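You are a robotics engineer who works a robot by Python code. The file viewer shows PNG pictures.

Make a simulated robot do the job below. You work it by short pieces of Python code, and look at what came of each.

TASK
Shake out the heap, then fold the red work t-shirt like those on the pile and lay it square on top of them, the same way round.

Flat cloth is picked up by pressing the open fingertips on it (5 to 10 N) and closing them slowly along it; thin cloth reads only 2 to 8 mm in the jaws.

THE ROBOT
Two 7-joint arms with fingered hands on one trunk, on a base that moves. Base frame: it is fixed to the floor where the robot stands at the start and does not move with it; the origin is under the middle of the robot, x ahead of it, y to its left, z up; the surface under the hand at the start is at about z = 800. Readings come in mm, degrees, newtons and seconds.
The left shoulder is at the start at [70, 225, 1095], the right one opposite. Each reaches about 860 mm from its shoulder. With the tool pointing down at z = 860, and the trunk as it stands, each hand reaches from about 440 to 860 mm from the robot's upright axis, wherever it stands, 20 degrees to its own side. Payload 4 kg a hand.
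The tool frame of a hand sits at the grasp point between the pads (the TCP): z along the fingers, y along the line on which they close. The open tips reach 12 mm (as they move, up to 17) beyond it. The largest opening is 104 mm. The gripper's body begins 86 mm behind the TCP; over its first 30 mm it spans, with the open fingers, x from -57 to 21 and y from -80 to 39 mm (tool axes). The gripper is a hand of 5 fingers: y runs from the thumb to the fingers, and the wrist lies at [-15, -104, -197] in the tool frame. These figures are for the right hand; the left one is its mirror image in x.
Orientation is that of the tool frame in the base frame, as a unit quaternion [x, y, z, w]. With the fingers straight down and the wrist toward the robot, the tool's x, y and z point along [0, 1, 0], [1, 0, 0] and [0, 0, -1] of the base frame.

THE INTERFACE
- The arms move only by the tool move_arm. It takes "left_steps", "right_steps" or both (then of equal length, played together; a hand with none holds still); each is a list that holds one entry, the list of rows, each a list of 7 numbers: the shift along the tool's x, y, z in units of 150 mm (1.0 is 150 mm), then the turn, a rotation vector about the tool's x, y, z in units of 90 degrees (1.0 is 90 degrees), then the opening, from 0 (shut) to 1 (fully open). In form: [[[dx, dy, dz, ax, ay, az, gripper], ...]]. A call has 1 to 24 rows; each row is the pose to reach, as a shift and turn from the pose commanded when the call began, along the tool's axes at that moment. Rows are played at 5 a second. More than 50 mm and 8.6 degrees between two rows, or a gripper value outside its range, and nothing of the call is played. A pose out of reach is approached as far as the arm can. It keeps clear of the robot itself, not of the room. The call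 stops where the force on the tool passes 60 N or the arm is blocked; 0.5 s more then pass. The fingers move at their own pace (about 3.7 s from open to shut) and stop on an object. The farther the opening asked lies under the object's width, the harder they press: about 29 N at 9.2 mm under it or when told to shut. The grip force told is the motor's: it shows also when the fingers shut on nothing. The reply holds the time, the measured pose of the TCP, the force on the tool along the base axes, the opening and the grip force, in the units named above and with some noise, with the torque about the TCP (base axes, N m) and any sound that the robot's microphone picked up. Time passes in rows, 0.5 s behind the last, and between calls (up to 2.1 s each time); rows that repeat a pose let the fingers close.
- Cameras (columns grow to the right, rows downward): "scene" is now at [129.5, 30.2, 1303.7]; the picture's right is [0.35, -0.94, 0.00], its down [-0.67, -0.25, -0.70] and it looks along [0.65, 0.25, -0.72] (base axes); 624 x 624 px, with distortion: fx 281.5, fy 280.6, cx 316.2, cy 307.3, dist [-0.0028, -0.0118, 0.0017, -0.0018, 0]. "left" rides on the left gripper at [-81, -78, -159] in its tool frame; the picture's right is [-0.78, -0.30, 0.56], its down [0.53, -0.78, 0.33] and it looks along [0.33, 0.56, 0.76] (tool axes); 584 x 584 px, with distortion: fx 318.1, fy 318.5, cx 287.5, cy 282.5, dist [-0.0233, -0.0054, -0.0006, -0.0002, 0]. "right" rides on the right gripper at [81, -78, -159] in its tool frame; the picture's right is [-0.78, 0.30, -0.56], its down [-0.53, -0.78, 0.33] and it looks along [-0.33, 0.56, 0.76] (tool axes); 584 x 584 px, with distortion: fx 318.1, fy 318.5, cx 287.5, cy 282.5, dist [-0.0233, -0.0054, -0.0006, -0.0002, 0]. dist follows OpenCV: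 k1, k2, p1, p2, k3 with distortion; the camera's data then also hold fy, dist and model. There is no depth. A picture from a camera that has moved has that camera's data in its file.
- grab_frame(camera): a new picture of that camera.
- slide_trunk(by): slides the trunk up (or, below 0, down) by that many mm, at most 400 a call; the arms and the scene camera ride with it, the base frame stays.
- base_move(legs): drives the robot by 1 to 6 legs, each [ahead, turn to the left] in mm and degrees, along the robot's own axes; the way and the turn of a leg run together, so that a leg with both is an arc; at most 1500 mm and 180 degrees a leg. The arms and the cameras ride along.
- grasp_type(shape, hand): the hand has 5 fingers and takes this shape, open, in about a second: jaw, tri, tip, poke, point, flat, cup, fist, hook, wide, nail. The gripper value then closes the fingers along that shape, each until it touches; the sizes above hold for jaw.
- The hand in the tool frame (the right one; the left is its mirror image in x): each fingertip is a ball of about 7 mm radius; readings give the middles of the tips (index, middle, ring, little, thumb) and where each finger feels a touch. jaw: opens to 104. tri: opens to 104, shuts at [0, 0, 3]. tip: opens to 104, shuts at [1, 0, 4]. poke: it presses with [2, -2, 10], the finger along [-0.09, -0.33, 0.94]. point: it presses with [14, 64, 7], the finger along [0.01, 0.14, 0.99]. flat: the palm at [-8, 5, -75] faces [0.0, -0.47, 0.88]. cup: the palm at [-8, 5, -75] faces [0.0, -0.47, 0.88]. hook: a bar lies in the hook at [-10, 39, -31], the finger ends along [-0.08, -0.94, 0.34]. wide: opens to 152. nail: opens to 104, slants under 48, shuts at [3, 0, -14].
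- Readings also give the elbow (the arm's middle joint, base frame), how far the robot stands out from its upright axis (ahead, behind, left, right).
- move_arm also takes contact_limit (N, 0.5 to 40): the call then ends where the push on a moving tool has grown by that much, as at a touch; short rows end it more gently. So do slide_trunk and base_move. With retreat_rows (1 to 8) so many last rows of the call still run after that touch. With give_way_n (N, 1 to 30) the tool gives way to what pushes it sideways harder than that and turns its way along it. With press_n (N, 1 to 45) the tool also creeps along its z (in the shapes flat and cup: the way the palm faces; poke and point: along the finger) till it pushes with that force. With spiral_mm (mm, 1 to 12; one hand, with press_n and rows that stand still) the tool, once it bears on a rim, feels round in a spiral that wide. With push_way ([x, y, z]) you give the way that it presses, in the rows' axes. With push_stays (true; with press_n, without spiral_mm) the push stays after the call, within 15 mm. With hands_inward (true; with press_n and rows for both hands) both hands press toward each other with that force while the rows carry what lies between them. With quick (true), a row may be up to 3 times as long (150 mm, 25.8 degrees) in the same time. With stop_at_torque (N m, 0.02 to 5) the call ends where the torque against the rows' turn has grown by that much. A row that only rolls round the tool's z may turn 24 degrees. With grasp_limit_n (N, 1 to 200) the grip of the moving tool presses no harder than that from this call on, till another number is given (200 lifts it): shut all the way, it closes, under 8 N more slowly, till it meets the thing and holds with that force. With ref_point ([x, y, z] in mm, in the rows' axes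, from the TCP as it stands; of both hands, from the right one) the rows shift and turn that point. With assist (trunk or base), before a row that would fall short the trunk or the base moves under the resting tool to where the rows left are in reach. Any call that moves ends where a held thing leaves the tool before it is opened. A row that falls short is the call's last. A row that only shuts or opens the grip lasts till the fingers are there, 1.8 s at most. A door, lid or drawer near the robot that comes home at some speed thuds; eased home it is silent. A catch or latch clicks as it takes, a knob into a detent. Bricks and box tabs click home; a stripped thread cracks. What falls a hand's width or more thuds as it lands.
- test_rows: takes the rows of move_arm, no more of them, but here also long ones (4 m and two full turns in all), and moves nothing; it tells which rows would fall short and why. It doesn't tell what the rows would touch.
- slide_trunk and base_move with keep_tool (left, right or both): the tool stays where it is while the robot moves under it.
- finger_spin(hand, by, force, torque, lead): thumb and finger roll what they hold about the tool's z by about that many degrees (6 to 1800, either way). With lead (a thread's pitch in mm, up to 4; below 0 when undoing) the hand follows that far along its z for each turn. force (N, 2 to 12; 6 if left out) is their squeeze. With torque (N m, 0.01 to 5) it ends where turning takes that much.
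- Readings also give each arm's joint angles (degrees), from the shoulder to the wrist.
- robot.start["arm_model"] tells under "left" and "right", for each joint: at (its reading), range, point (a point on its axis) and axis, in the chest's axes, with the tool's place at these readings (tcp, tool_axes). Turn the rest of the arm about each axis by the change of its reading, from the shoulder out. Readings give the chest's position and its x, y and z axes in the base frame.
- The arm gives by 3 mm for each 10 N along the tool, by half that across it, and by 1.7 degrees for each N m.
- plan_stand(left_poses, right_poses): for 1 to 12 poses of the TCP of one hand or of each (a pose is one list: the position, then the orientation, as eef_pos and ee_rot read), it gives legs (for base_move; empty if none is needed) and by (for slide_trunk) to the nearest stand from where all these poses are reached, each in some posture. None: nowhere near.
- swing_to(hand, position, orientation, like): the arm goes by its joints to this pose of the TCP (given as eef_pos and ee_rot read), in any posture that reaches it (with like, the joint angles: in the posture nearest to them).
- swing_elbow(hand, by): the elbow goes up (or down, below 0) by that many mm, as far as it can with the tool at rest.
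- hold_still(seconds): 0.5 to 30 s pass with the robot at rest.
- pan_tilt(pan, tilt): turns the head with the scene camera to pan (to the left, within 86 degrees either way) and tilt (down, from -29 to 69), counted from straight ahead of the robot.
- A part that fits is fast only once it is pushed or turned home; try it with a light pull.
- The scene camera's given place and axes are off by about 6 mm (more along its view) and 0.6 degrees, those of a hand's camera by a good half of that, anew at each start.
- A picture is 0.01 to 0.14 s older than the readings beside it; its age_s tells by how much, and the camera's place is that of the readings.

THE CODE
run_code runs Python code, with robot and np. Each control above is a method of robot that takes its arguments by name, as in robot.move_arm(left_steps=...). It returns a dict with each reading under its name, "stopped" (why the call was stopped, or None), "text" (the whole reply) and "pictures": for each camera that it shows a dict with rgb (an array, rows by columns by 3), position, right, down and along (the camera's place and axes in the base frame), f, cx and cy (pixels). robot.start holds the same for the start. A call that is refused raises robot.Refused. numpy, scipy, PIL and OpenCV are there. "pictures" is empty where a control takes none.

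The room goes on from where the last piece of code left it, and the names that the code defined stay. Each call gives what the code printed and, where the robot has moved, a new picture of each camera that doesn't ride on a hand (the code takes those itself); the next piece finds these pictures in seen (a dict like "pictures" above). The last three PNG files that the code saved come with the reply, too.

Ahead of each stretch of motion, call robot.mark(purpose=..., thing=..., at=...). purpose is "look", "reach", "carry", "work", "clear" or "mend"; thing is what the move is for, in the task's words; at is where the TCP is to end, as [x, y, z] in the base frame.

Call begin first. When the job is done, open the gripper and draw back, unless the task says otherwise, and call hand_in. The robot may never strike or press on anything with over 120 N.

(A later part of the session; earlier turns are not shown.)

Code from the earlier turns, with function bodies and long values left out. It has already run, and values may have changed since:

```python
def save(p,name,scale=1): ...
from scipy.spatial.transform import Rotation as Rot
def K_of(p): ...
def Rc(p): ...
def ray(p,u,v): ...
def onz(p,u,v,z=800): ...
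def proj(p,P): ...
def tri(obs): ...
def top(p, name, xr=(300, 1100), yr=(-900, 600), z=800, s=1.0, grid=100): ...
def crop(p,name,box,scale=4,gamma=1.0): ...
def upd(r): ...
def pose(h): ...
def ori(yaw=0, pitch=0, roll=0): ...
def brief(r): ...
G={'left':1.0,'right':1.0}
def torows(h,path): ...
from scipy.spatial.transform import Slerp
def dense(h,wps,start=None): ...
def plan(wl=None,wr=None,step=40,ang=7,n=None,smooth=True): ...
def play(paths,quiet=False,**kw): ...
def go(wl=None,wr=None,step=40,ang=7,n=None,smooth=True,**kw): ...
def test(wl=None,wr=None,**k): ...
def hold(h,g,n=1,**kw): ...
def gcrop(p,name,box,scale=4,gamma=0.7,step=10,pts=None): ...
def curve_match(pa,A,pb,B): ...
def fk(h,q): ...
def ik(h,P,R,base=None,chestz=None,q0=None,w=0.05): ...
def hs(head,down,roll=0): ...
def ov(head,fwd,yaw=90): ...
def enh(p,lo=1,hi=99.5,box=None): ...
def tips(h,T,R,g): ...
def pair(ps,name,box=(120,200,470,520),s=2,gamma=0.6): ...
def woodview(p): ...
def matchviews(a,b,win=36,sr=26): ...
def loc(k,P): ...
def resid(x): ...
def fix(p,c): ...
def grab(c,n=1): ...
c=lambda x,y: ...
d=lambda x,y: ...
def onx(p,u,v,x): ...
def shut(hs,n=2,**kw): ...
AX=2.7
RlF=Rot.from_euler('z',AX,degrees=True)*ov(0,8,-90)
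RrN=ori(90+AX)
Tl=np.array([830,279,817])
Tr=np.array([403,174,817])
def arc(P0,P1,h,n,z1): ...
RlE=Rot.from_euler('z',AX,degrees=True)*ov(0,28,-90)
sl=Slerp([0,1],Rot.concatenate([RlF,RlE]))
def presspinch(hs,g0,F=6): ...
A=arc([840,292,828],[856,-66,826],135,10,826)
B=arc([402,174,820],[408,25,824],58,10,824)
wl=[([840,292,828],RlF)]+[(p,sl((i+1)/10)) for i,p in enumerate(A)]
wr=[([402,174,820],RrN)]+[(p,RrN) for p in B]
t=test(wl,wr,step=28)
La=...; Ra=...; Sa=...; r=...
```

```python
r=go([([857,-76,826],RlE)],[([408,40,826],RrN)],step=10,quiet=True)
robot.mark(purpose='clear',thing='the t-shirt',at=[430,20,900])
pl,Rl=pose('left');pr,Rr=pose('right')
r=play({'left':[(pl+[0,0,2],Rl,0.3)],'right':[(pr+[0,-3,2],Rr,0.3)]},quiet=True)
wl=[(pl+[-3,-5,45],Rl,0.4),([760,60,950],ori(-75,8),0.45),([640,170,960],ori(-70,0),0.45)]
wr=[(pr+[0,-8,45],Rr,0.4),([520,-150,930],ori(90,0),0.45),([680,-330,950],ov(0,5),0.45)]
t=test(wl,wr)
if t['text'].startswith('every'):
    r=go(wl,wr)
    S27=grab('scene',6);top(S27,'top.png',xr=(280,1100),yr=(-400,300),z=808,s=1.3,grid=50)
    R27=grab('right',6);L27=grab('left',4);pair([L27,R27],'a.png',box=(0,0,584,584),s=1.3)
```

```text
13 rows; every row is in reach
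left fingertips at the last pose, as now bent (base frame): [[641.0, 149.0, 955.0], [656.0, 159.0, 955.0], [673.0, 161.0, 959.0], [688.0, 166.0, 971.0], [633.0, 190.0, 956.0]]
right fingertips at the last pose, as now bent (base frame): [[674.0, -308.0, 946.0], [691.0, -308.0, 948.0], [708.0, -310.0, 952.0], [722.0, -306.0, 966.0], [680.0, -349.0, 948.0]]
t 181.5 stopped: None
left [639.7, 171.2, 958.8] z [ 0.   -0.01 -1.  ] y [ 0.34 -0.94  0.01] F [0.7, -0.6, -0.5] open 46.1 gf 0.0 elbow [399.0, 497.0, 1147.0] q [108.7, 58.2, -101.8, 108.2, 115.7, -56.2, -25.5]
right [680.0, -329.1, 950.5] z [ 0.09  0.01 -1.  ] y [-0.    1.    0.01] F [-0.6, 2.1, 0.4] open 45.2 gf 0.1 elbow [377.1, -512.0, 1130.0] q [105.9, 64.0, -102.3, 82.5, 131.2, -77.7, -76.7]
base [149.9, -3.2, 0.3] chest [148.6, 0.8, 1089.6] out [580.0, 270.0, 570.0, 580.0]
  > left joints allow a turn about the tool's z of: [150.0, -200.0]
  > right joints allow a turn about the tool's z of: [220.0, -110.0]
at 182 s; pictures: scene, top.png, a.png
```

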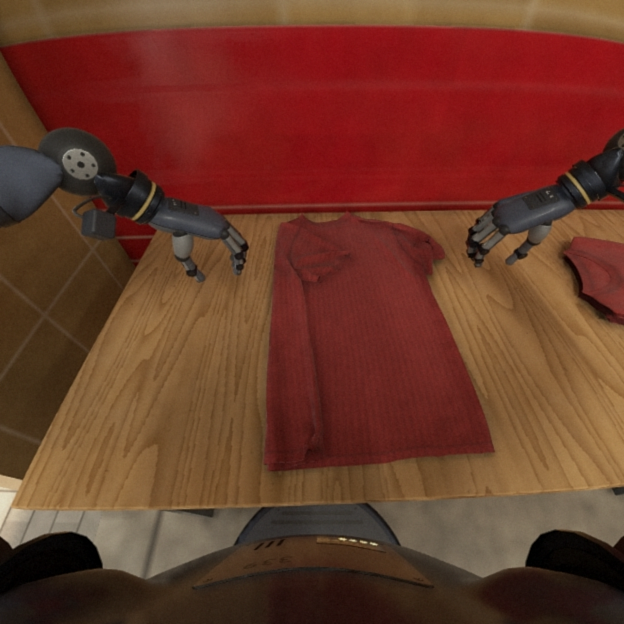

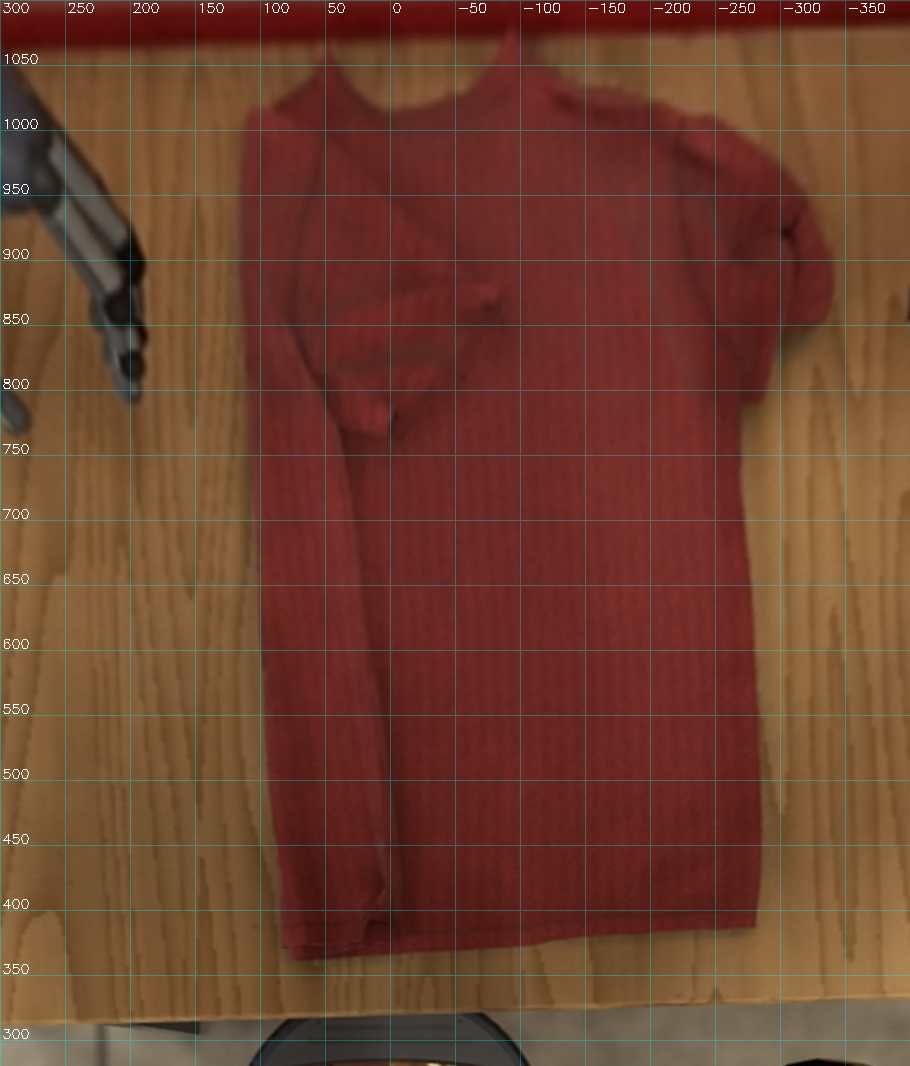

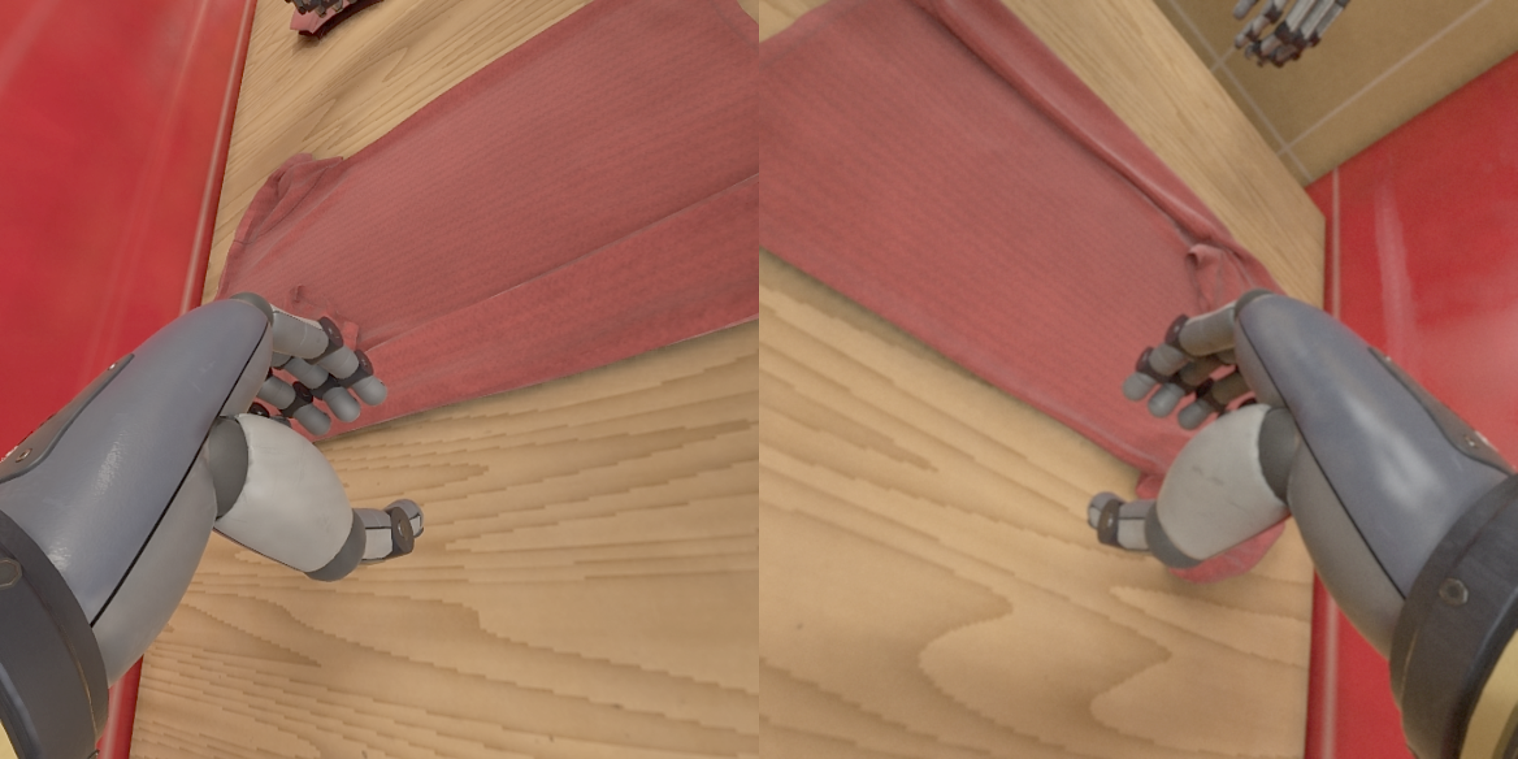

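```python
RrF=Rot.from_euler('z',AX,degrees=True)*ov(0,18,90);RlN=ori(-90+AX)
Tl=np.array([417,-273,817]);Tr=np.array([852,-318,817])
wl=[([520,-80,930],ori(-80,0),0.45),([425,-262,880],RlN,0.45),(Tl+[0,0,30],RlN,0.45)]
wr=[([780,-335,925],ov(0,14),0.45),([835,-330,890],RrF,0.45),([848,-322,868],RrF,0.45)]
t=test(wl,wr)
robot.mark(purpose='reach',thing="the t-shirt's right cuff and hem corner",at=[852,-318,812])
if t['text'].startswith('every'):
    r=go(wl,wr,step=35)
    R28=grab('right',8);L28=grab('left',4)
    gcrop(R28,'a.png',(120,180,440,480),3.2,gamma=0.6,step=20,pts=tips('right',Tr-[0,0,5],RrF,0.45))
    top(R28,'b.png',xr=(740,1020),yr=(-420,-160),z=806,s=3.5,grid=25)
```

```text
14 rows; every row is in reach
left fingertips at the last pose, as now bent (base frame): [[411.0, -302.0, 842.0], [428.0, -303.0, 842.0], [445.0, -302.0, 846.0], [460.0, -303.0, 858.0], [414.0, -241.0, 843.0]]
right fingertips at the last pose, as now bent (base frame): [[842.0, -292.0, 862.0], [858.0, -292.0, 868.0], [873.0, -291.0, 877.0], [883.0, -287.0, 892.0], [851.0, -353.0, 866.0]]
t 185.3 stopped: None
left [414.6, -272.6, 845.9] z [-0.  0. -1.] y [ 0.04 -1.   -0.  ] F [1.3, -0.8, -0.7] open 46.1 gf 0.0 elbow [532.0, 123.0, 1075.0] q [87.5, -14.9, -96.8, 98.6, 67.3, -51.8, 33.7]
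right [847.6, -322.4, 868.5] z [ 0.31  0.01 -0.95] y [-0.05  1.   -0.  ] F [0.4, -0.4, 0.6] open 45.2 gf 0.0 elbow [497.0, -403.0, 1087.0] q [89.8, 36.4, -98.9, 35.7, 137.0, -73.7, -107.6]
base [149.9, -3.2, 0.3] chest [148.2, 0.6, 1091.2] out [740.0, 270.0, 310.0, 490.0]
  > left joints allow a turn about the tool's z of: [50.0, -30.0]
  > right joints allow a turn about the tool's z of: [60.0, -10.0]
at 185 s; pictures: scene, a.png, b.png
```

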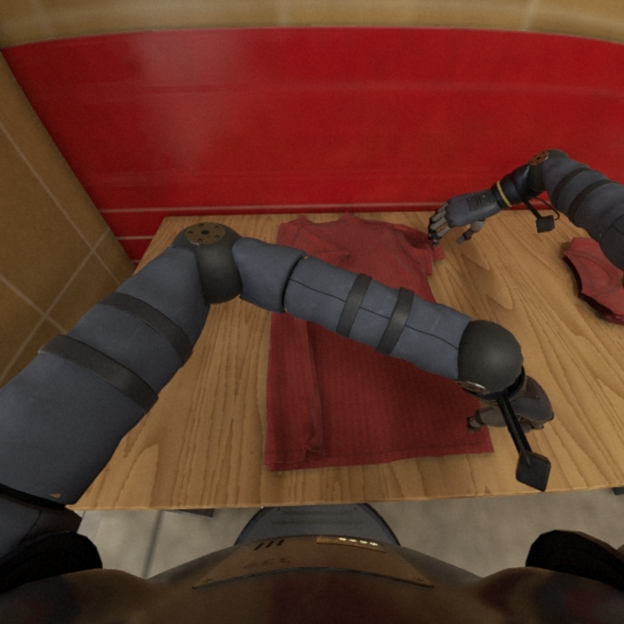

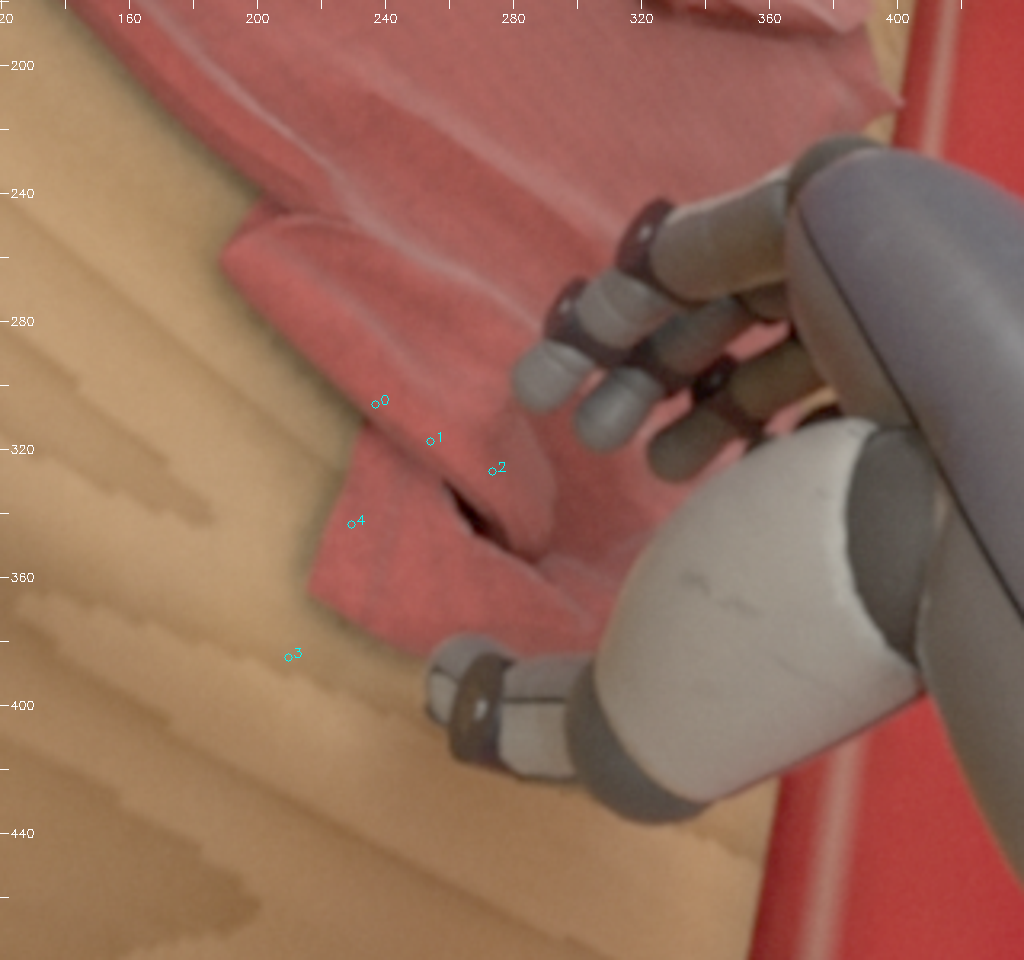

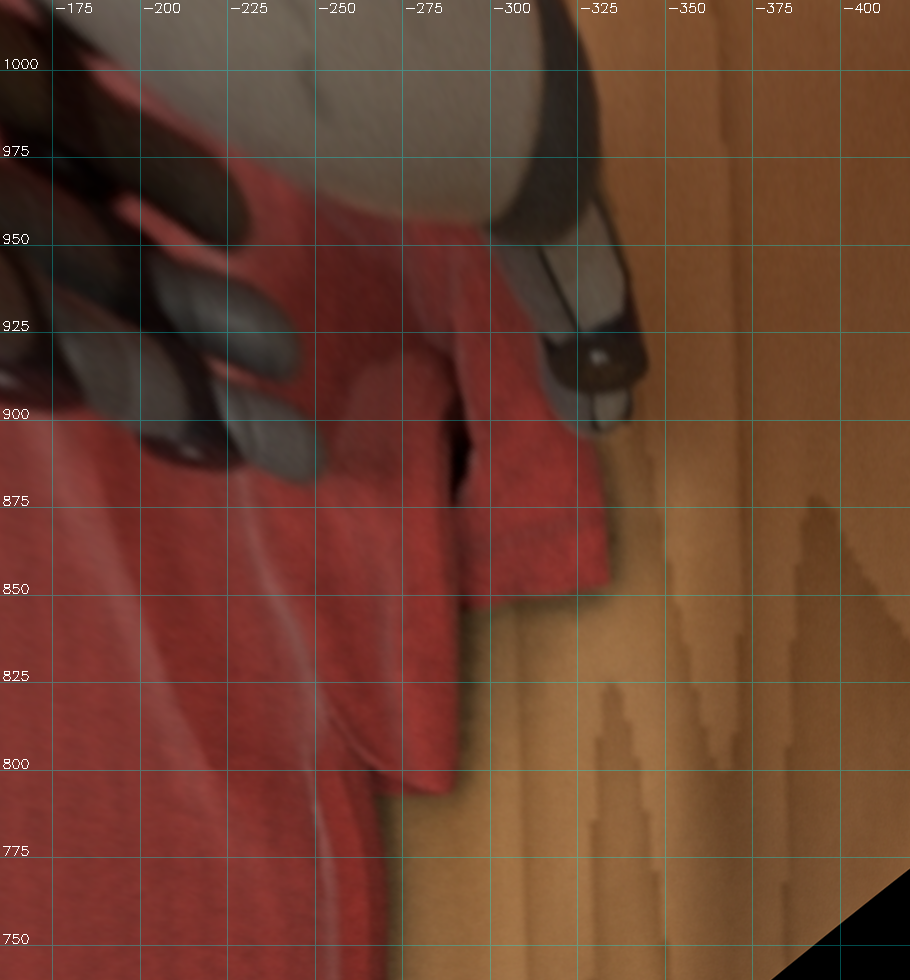

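```python
RrF=Rot.from_euler('z',AX,degrees=True)*ov(0,20,90)
Tr=np.array([867,-328,818])
wl=[(Tl+[0,0,12],RlN,0.45),(Tl,RlN,0.45)];wr=[(Tr+[-3,0,22],RrF,0.3),(Tr,RrF,0.3)]
t=test(wl,wr,step=18)
if t['text'].startswith('every'):
    r=go(wl,wr,step=18,quiet=True)
    La=grab('left',1);Ra=grab('right',1);pair([La,Ra],'a.png')
    def prow(g0): return [[0,0,0,0,0,0,g0]]*4+[[0,0,0,0,0,0,g] for g in (g0*0.66,g0*0.33,0.0,0.0)]
    r=upd(robot.move_arm(left_steps=[prow(0.45)],right_steps=[prow(0.3)],press_n=6));G['left']=G['right']=0.0;brief(r)
    La=grab('left',2);Ra=grab('right',2);pair([La,Ra],'b.png')
    Sa=grab('scene',4);top(Sa,'top.png',xr=(280,1100),yr=(-400,300),z=808,s=1.3,grid=50)
```

```text
4 rows; every row is in reach
left fingertips at the last pose, as now bent (base frame): [[413.0, -303.0, 813.0], [430.0, -303.0, 813.0], [447.0, -302.0, 817.0], [462.0, -303.0, 829.0], [416.0, -242.0, 814.0]]
right fingertips at the last pose, as now bent (base frame): [[862.0, -298.0, 812.0], [878.0, -297.0, 818.0], [892.0, -297.0, 827.0], [901.0, -293.0, 843.0], [870.0, -359.0, 815.0]]
t 188.0 stopped: None
left [417.4, -273.1, 812.4] z [-0.    0.01 -1.  ] y [ 0.05 -1.   -0.01] F [0.8, -0.3, 7.8] open 47.0 gf 0.0 elbow [525.0, 126.0, 1021.0] q [77.9, -14.4, -95.8, 97.0, 60.5, -55.9, 30.4]
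right [867.3, -327.4, 815.5] z [ 0.34  0.01 -0.94] y [-0.05  1.   -0.  ] F [0.7, -0.9, 2.3] open 32.5 gf 0.1 elbow [528.0, -334.0, 1047.0] q [82.7, 23.1, -97.4, 7.9, 140.9, -79.7, -121.5]
base [149.9, -3.2, 0.3] chest [148.5, 1.0, 1088.9] out [760.0, 270.0, 310.0, 500.0]
  > left_mean force: [0.97, -0.69, 3.47]
  > right_mean force: [0.35, -0.75, 2.03]
  > right hand out of reach, approached as far as the arm can: row 3 (row 3: joint 4 at its end (1 is at the shoulder); short by 0.0 mm and 0.0 degrees)
  > left joints allow a turn about the tool's z of: [50.0, -30.0]
  > right joints allow a turn about the tool's z of: [0.0, 0.0]
at 188 s; pictures: scene, a.png, b.png, top.png
```

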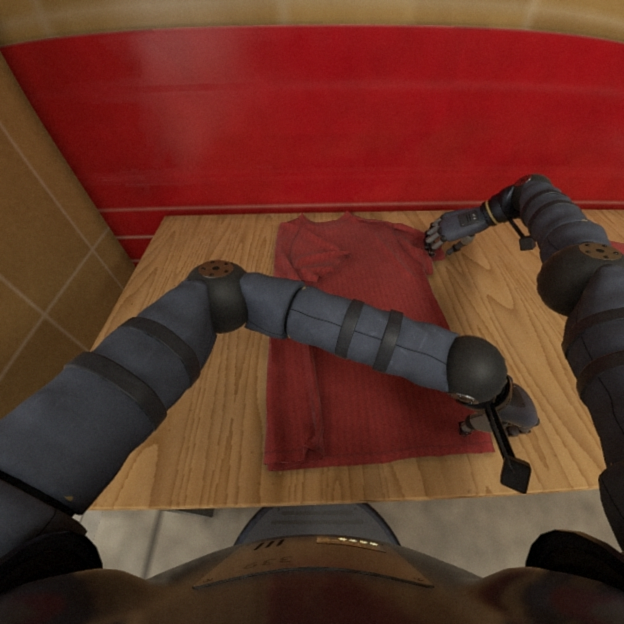

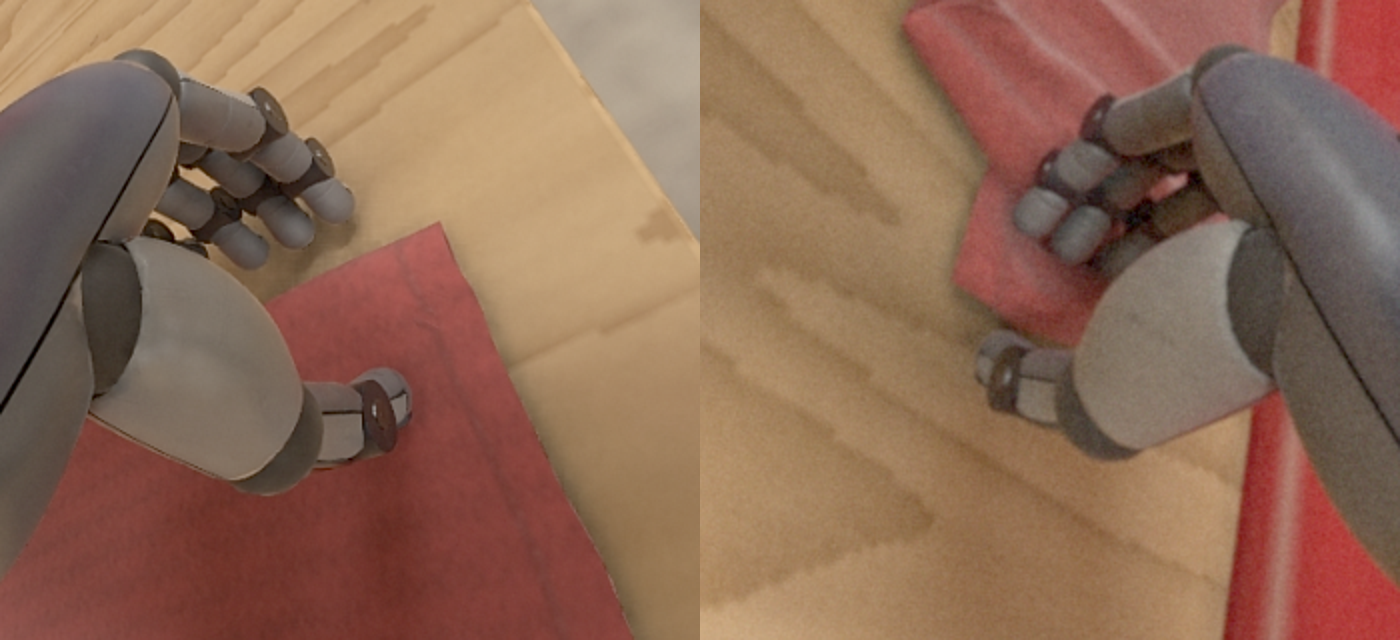

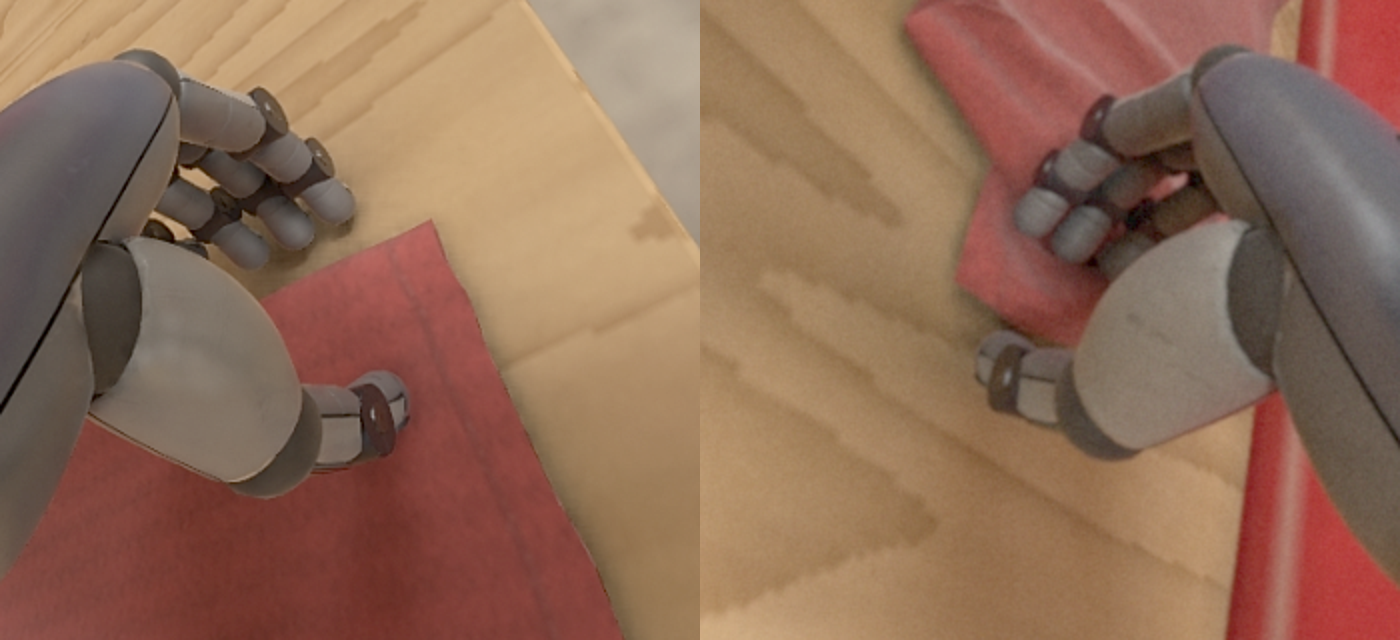

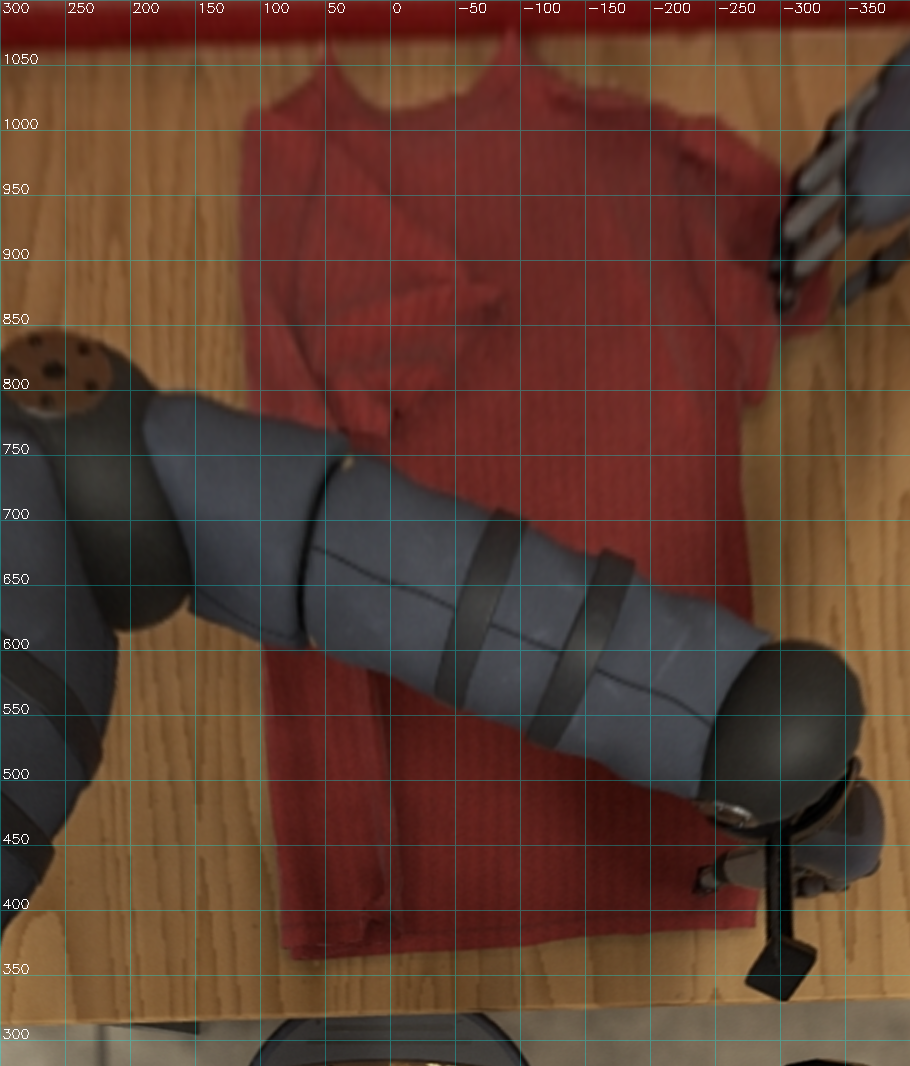

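```python
RrF=Rot.from_euler('z',AX,degrees=True)*ov(0,25,90)
Tr=np.array([866,-328,814.5])
rowsR=torows('right',[(Tr,RrF,g) for g in (0.3,0.2,0.1,0,0)])
rowsL=[[0,0,0,0,0,0,g] for g in (0.45,0.3,0.15,0,0)]
r=upd(robot.move_arm(left_steps=[rowsL],right_steps=[rowsR]));brief(r)
La=grab('left',2);Ra=grab('right',2);pair([La,Ra],'b.png')
Sa=grab('scene',4);top(Sa,'top.png',xr=(280,1100),yr=(-400,300),z=808,s=1.3,grid=50)
```

```text
t 191.6 stopped: None
left [417.1, -273.5, 811.9] z [-0.   -0.01 -1.  ] y [ 0.05 -1.    0.01] F [-0.1, -0.7, 6.8] open 2.6 gf 29.3 elbow [525.0, 127.0, 1021.0] q [77.5, -14.2, -96.1, 97.1, 59.8, -55.2, 30.5]
right [867.5, -328.3, 815.6] z [ 0.42  0.02 -0.91] y [-0.05  1.    0.  ] F [1.9, -0.9, 2.9] open 0.3 gf 29.1 elbow [499.0, -396.0, 1054.0] q [82.8, 35.0, -95.9, 31.3, 139.3, -66.7, -118.2]
base [149.9, -3.2, 0.3] chest [148.2, 1.1, 1091.1] out [760.0, 270.0, 310.0, 500.0]
  > left_mean force: [0.11, 0.43, 6.15]
  > left_touch: [[-7.6, 8.2, 12.6], -, -, -, -]
  > right_mean force: [1.14, -0.42, 1.89]
  > left joints allow a turn about the tool's z of: [50.0, -30.0]
  > right joints allow a turn about the tool's z of: [80.0, -10.0]
at 192 s; pictures: scene, b.png, top.png
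```

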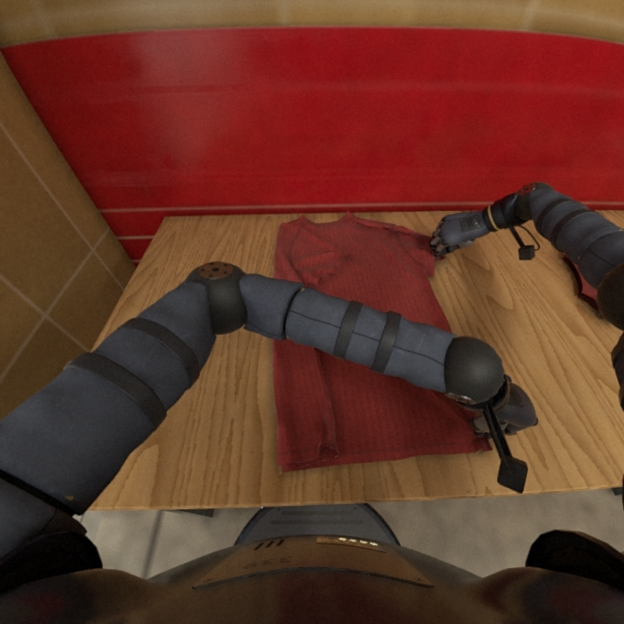

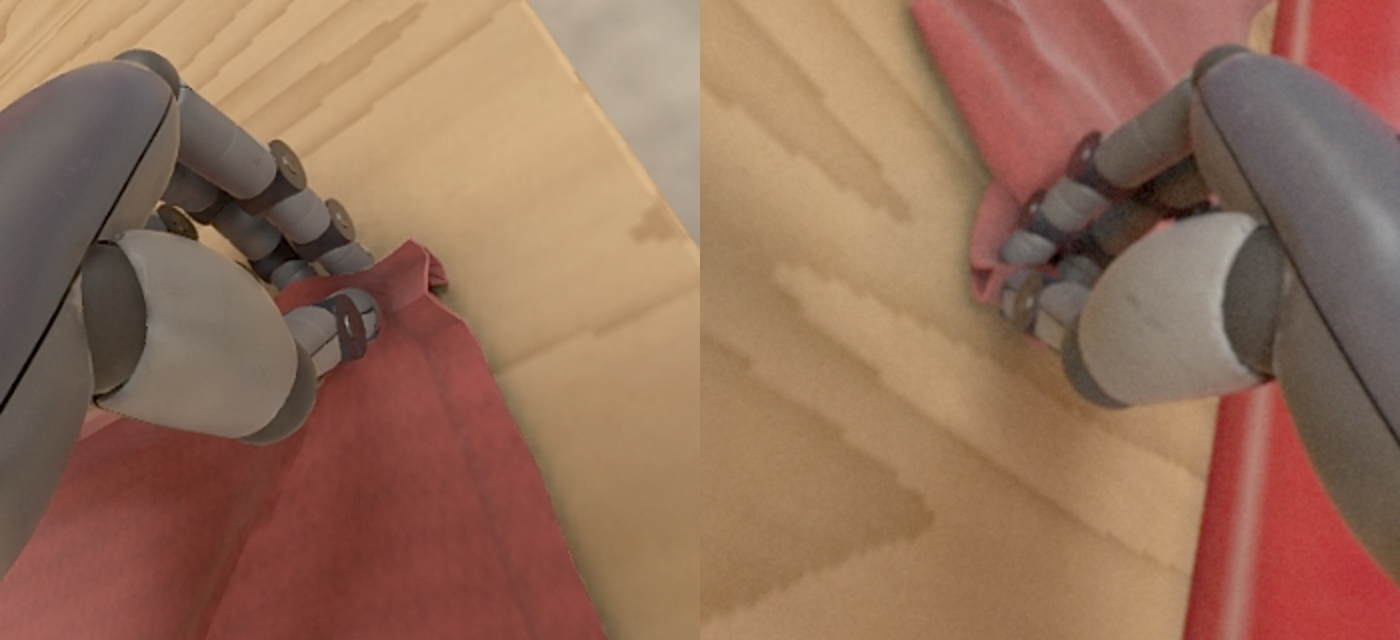

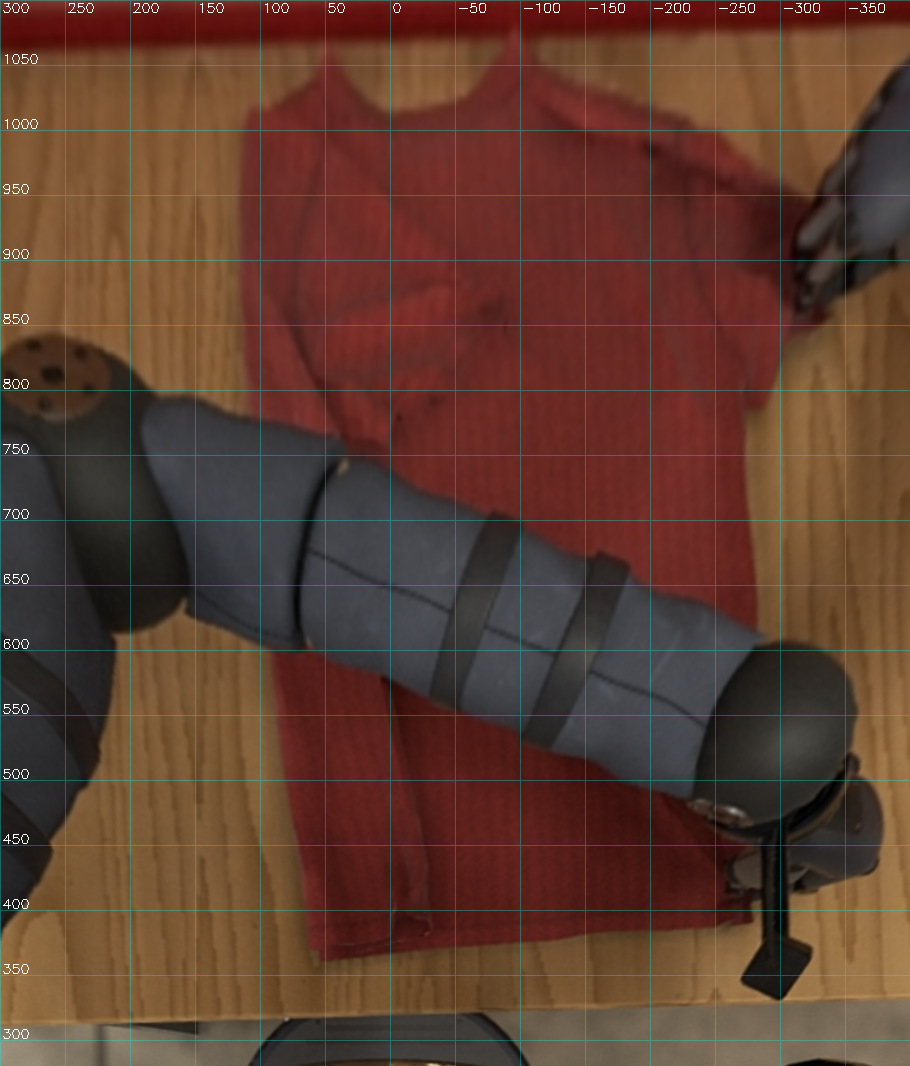

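```python
RrE=Rot.from_euler('z',AX,degrees=True)*ov(0,33,90)
RrF2=Rot.from_euler('z',AX,degrees=True)*ov(0,29,90)
sr=Slerp([0,1],Rot.concatenate([RrF2,RrE]))
A=arc([868,-350,835],[860,14,834],135,10,834);B=arc([417,-273,826],[412,-165,830],52,10,830)
wr=[([868,-350,835],RrF2)]+[(p,sr((i+1)/10)) for i,p in enumerate(A)]
wl=[([417,-273,826],RlN)]+[(p,RlN) for p in B]
t=test(wl,wr,step=28)
robot.mark(purpose='work',thing="fold the t-shirt's right side in",at=[412,-165,826])
if t['text'].startswith('every'):
    r=go(wl,wr,step=28)
    La=grab('left',2);Ra=grab('right',2);pair([La,Ra],'a.png',box=(0,0,584,584),s=1.3)
    Sa=grab('scene',4);top(Sa,'top.png',xr=(280,1100),yr=(-400,300),z=808,s=1.3,grid=50)
```

```text
19 rows; every row is in reach
left fingertips at the last pose, as now bent (base frame): [[406.0, -171.0, 822.0], [423.0, -169.0, 824.0], [440.0, -163.0, 828.0], [455.0, -164.0, 840.0], [410.0, -157.0, 826.0]]
right fingertips at the last pose, as now bent (base frame): [[856.0, 22.0, 825.0], [870.0, 18.0, 836.0], [883.0, 15.0, 847.0], [888.0, 17.0, 866.0], [859.0, 10.0, 831.0]]
t 196.5 stopped: None
left [412.7, -163.9, 828.0] z [ 0.01  0.01 -1.  ] y [ 0.05 -1.   -0.01] F [0.8, -0.6, 0.4] open 0.0 gf 28.9 elbow [538.0, 226.0, 1008.0] q [75.7, 3.2, -92.2, 119.5, 57.1, -62.9, 32.4]
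right [859.4, 14.2, 832.5] z [ 0.54  0.03 -0.84] y [-0.05  1.    0.01] F [0.4, -0.2, 2.7] open 0.0 gf 29.0 elbow [543.0, -293.0, 1084.0] q [90.0, 15.5, -107.4, 61.2, 118.2, -28.8, -72.7]
base [149.9, -3.2, 0.3] chest [148.9, 1.0, 1089.8] out [750.0, 270.0, 310.0, 370.0]
  > left joints allow a turn about the tool's z of: [110.0, -50.0]
  > right joints allow a turn about the tool's z of: [10.0, -50.0]
at 198 s; pictures: scene, a.png, top.png
```

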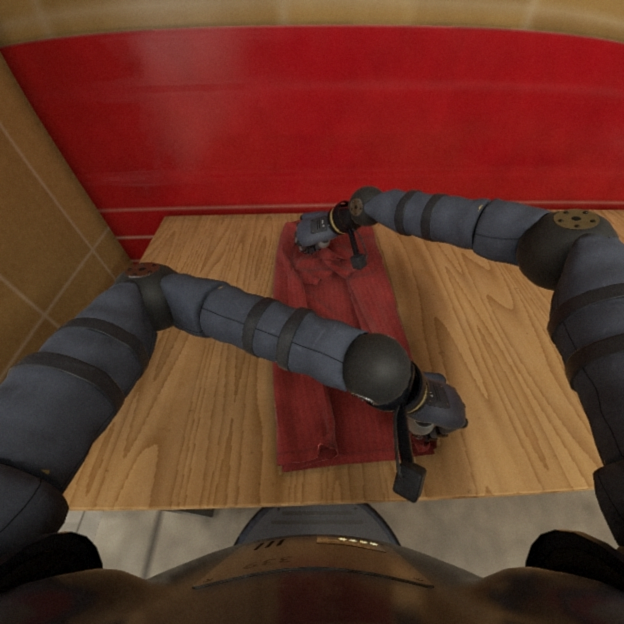

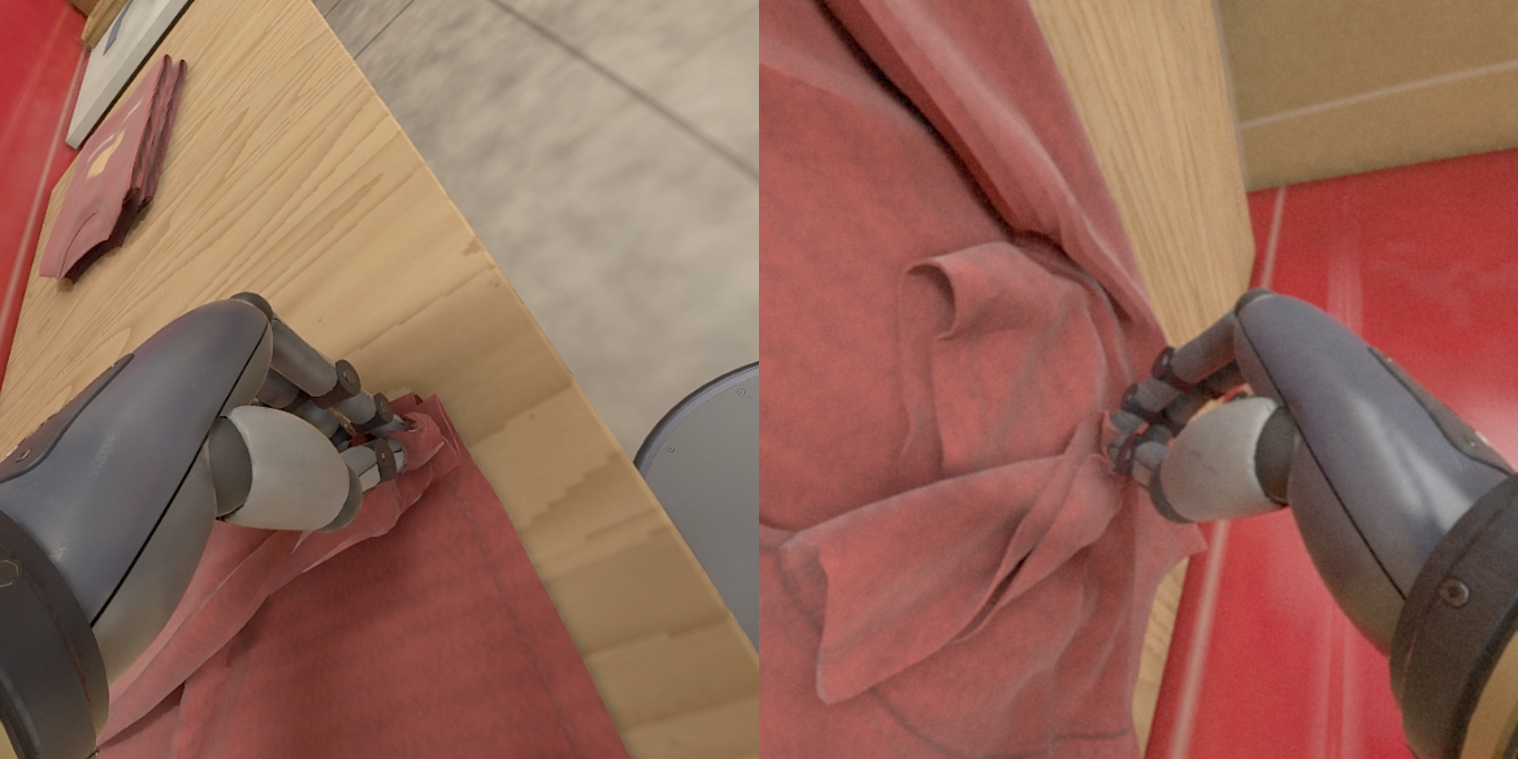

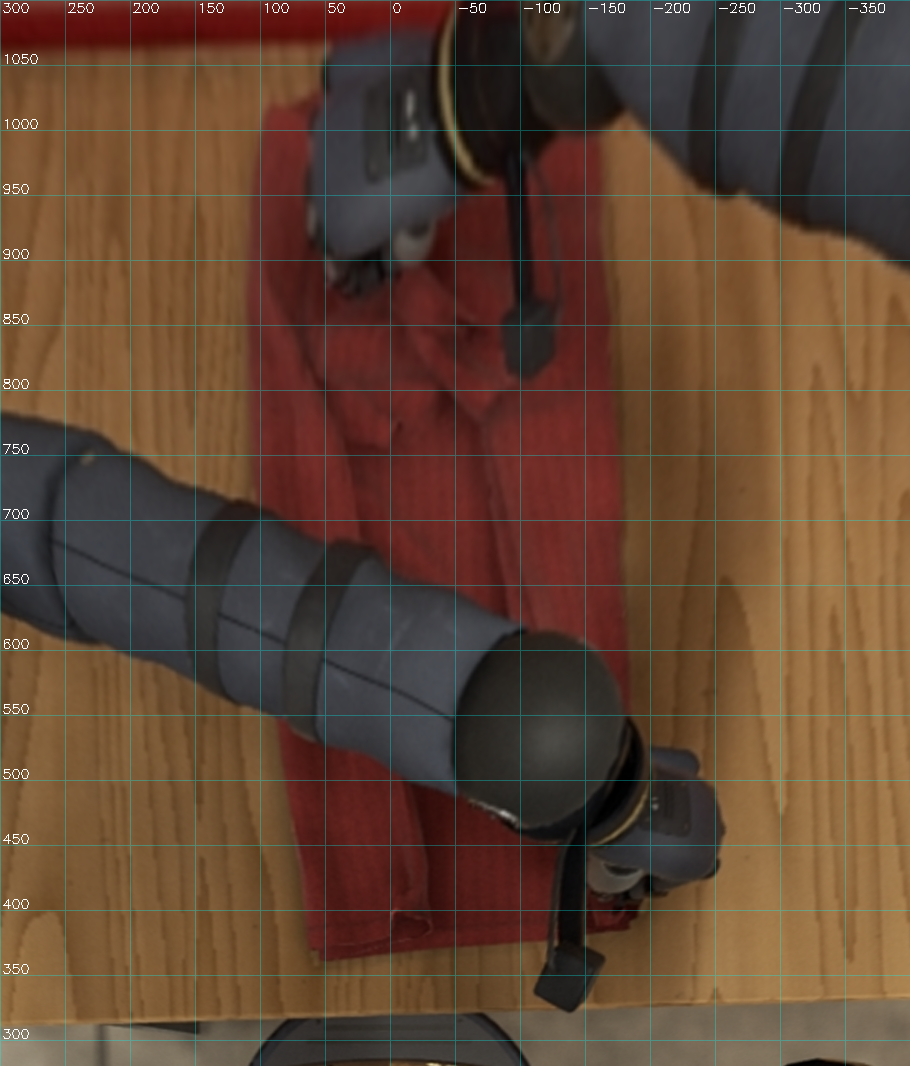

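```python
r=go([([412,-172,821],RlN)],[([860,12,828],RrE)],step=10,quiet=True)
robot.mark(purpose='clear',thing='the t-shirt',at=[430,-100,900])
r=play({'left':[([412,-164,821],RlN,0.15),([412,-156,822],RlN,0.3),([412,-156,822],RlN,0.3)],'right':[([860,12,829],RrE,0.15),([860,12,830],RrE,0.3),([860,12,830],RrE,0.3)]},quiet=True)
wl=[([411,-125,828],RlN,0.3),([412,-100,880],RlN,0.4),([540,100,950],ori(-55,5),0.55),([720,240,980],ori(-10,15),0.6)]
wr=[([859,14,850],RrE,0.35),([852,5,890],RrE,0.4),([800,-150,960],ori(50,15),0.55),([730,-290,980],ori(10,15),0.6)]
t=test(wl,wr)
if t['text'].startswith('every'):
    r=go(wl,wr)
    S29=grab('scene',8);top(S29,'top.png',xr=(280,1100),yr=(-350,300),z=812,s=1.4,grid=50)
    R29=grab('right',6);L29=grab('left',6);pair([L29,R29],'a.png',box=(0,0,584,584),s=1.3)
    gcrop(S29,'b.png',(240,195,470,490),4,gamma=0.6,step=20)
```

```text
17 rows; every row is in reach
left fingertips at the last pose, as now bent (base frame): [[743.0, 230.0, 983.0], [745.0, 247.0, 982.0], [747.0, 264.0, 986.0], [748.0, 279.0, 999.0], [698.0, 244.0, 971.0]]
right fingertips at the last pose, as now bent (base frame): [[751.0, -280.0, 982.0], [754.0, -296.0, 982.0], [755.0, -313.0, 985.0], [757.0, -328.0, 999.0], [707.0, -293.0, 971.0]]
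t 206.2 stopped: None
left [720.5, 239.9, 980.2] z [ 0.25 -0.05 -0.97] y [ 0.95 -0.16  0.26] F [1.5, -1.0, -0.9] open 60.9 gf 0.0 elbow [378.0, 515.0, 1078.0] q [82.9, 64.1, -71.7, 118.2, 56.0, -64.3, 48.9]
right [728.9, -290.5, 979.8] z [ 0.26  0.05 -0.96] y [0.95 0.17 0.26] F [1.4, 0.9, 0.6] open 60.9 gf 0.0 elbow [336.0, -519.0, 1183.0] q [133.6, 66.1, -133.1, 114.3, 65.5, -40.4, 51.6]
base [149.9, -3.2, 0.3] chest [148.8, 0.6, 1091.6] out [640.0, 270.0, 590.0, 600.0]
  > left joints allow a turn about the tool's z of: [200.0, -130.0]
  > right joints allow a turn about the tool's z of: [140.0, -20.0]
at 206 s; pictures: scene, top.png, a.png, b.png
```

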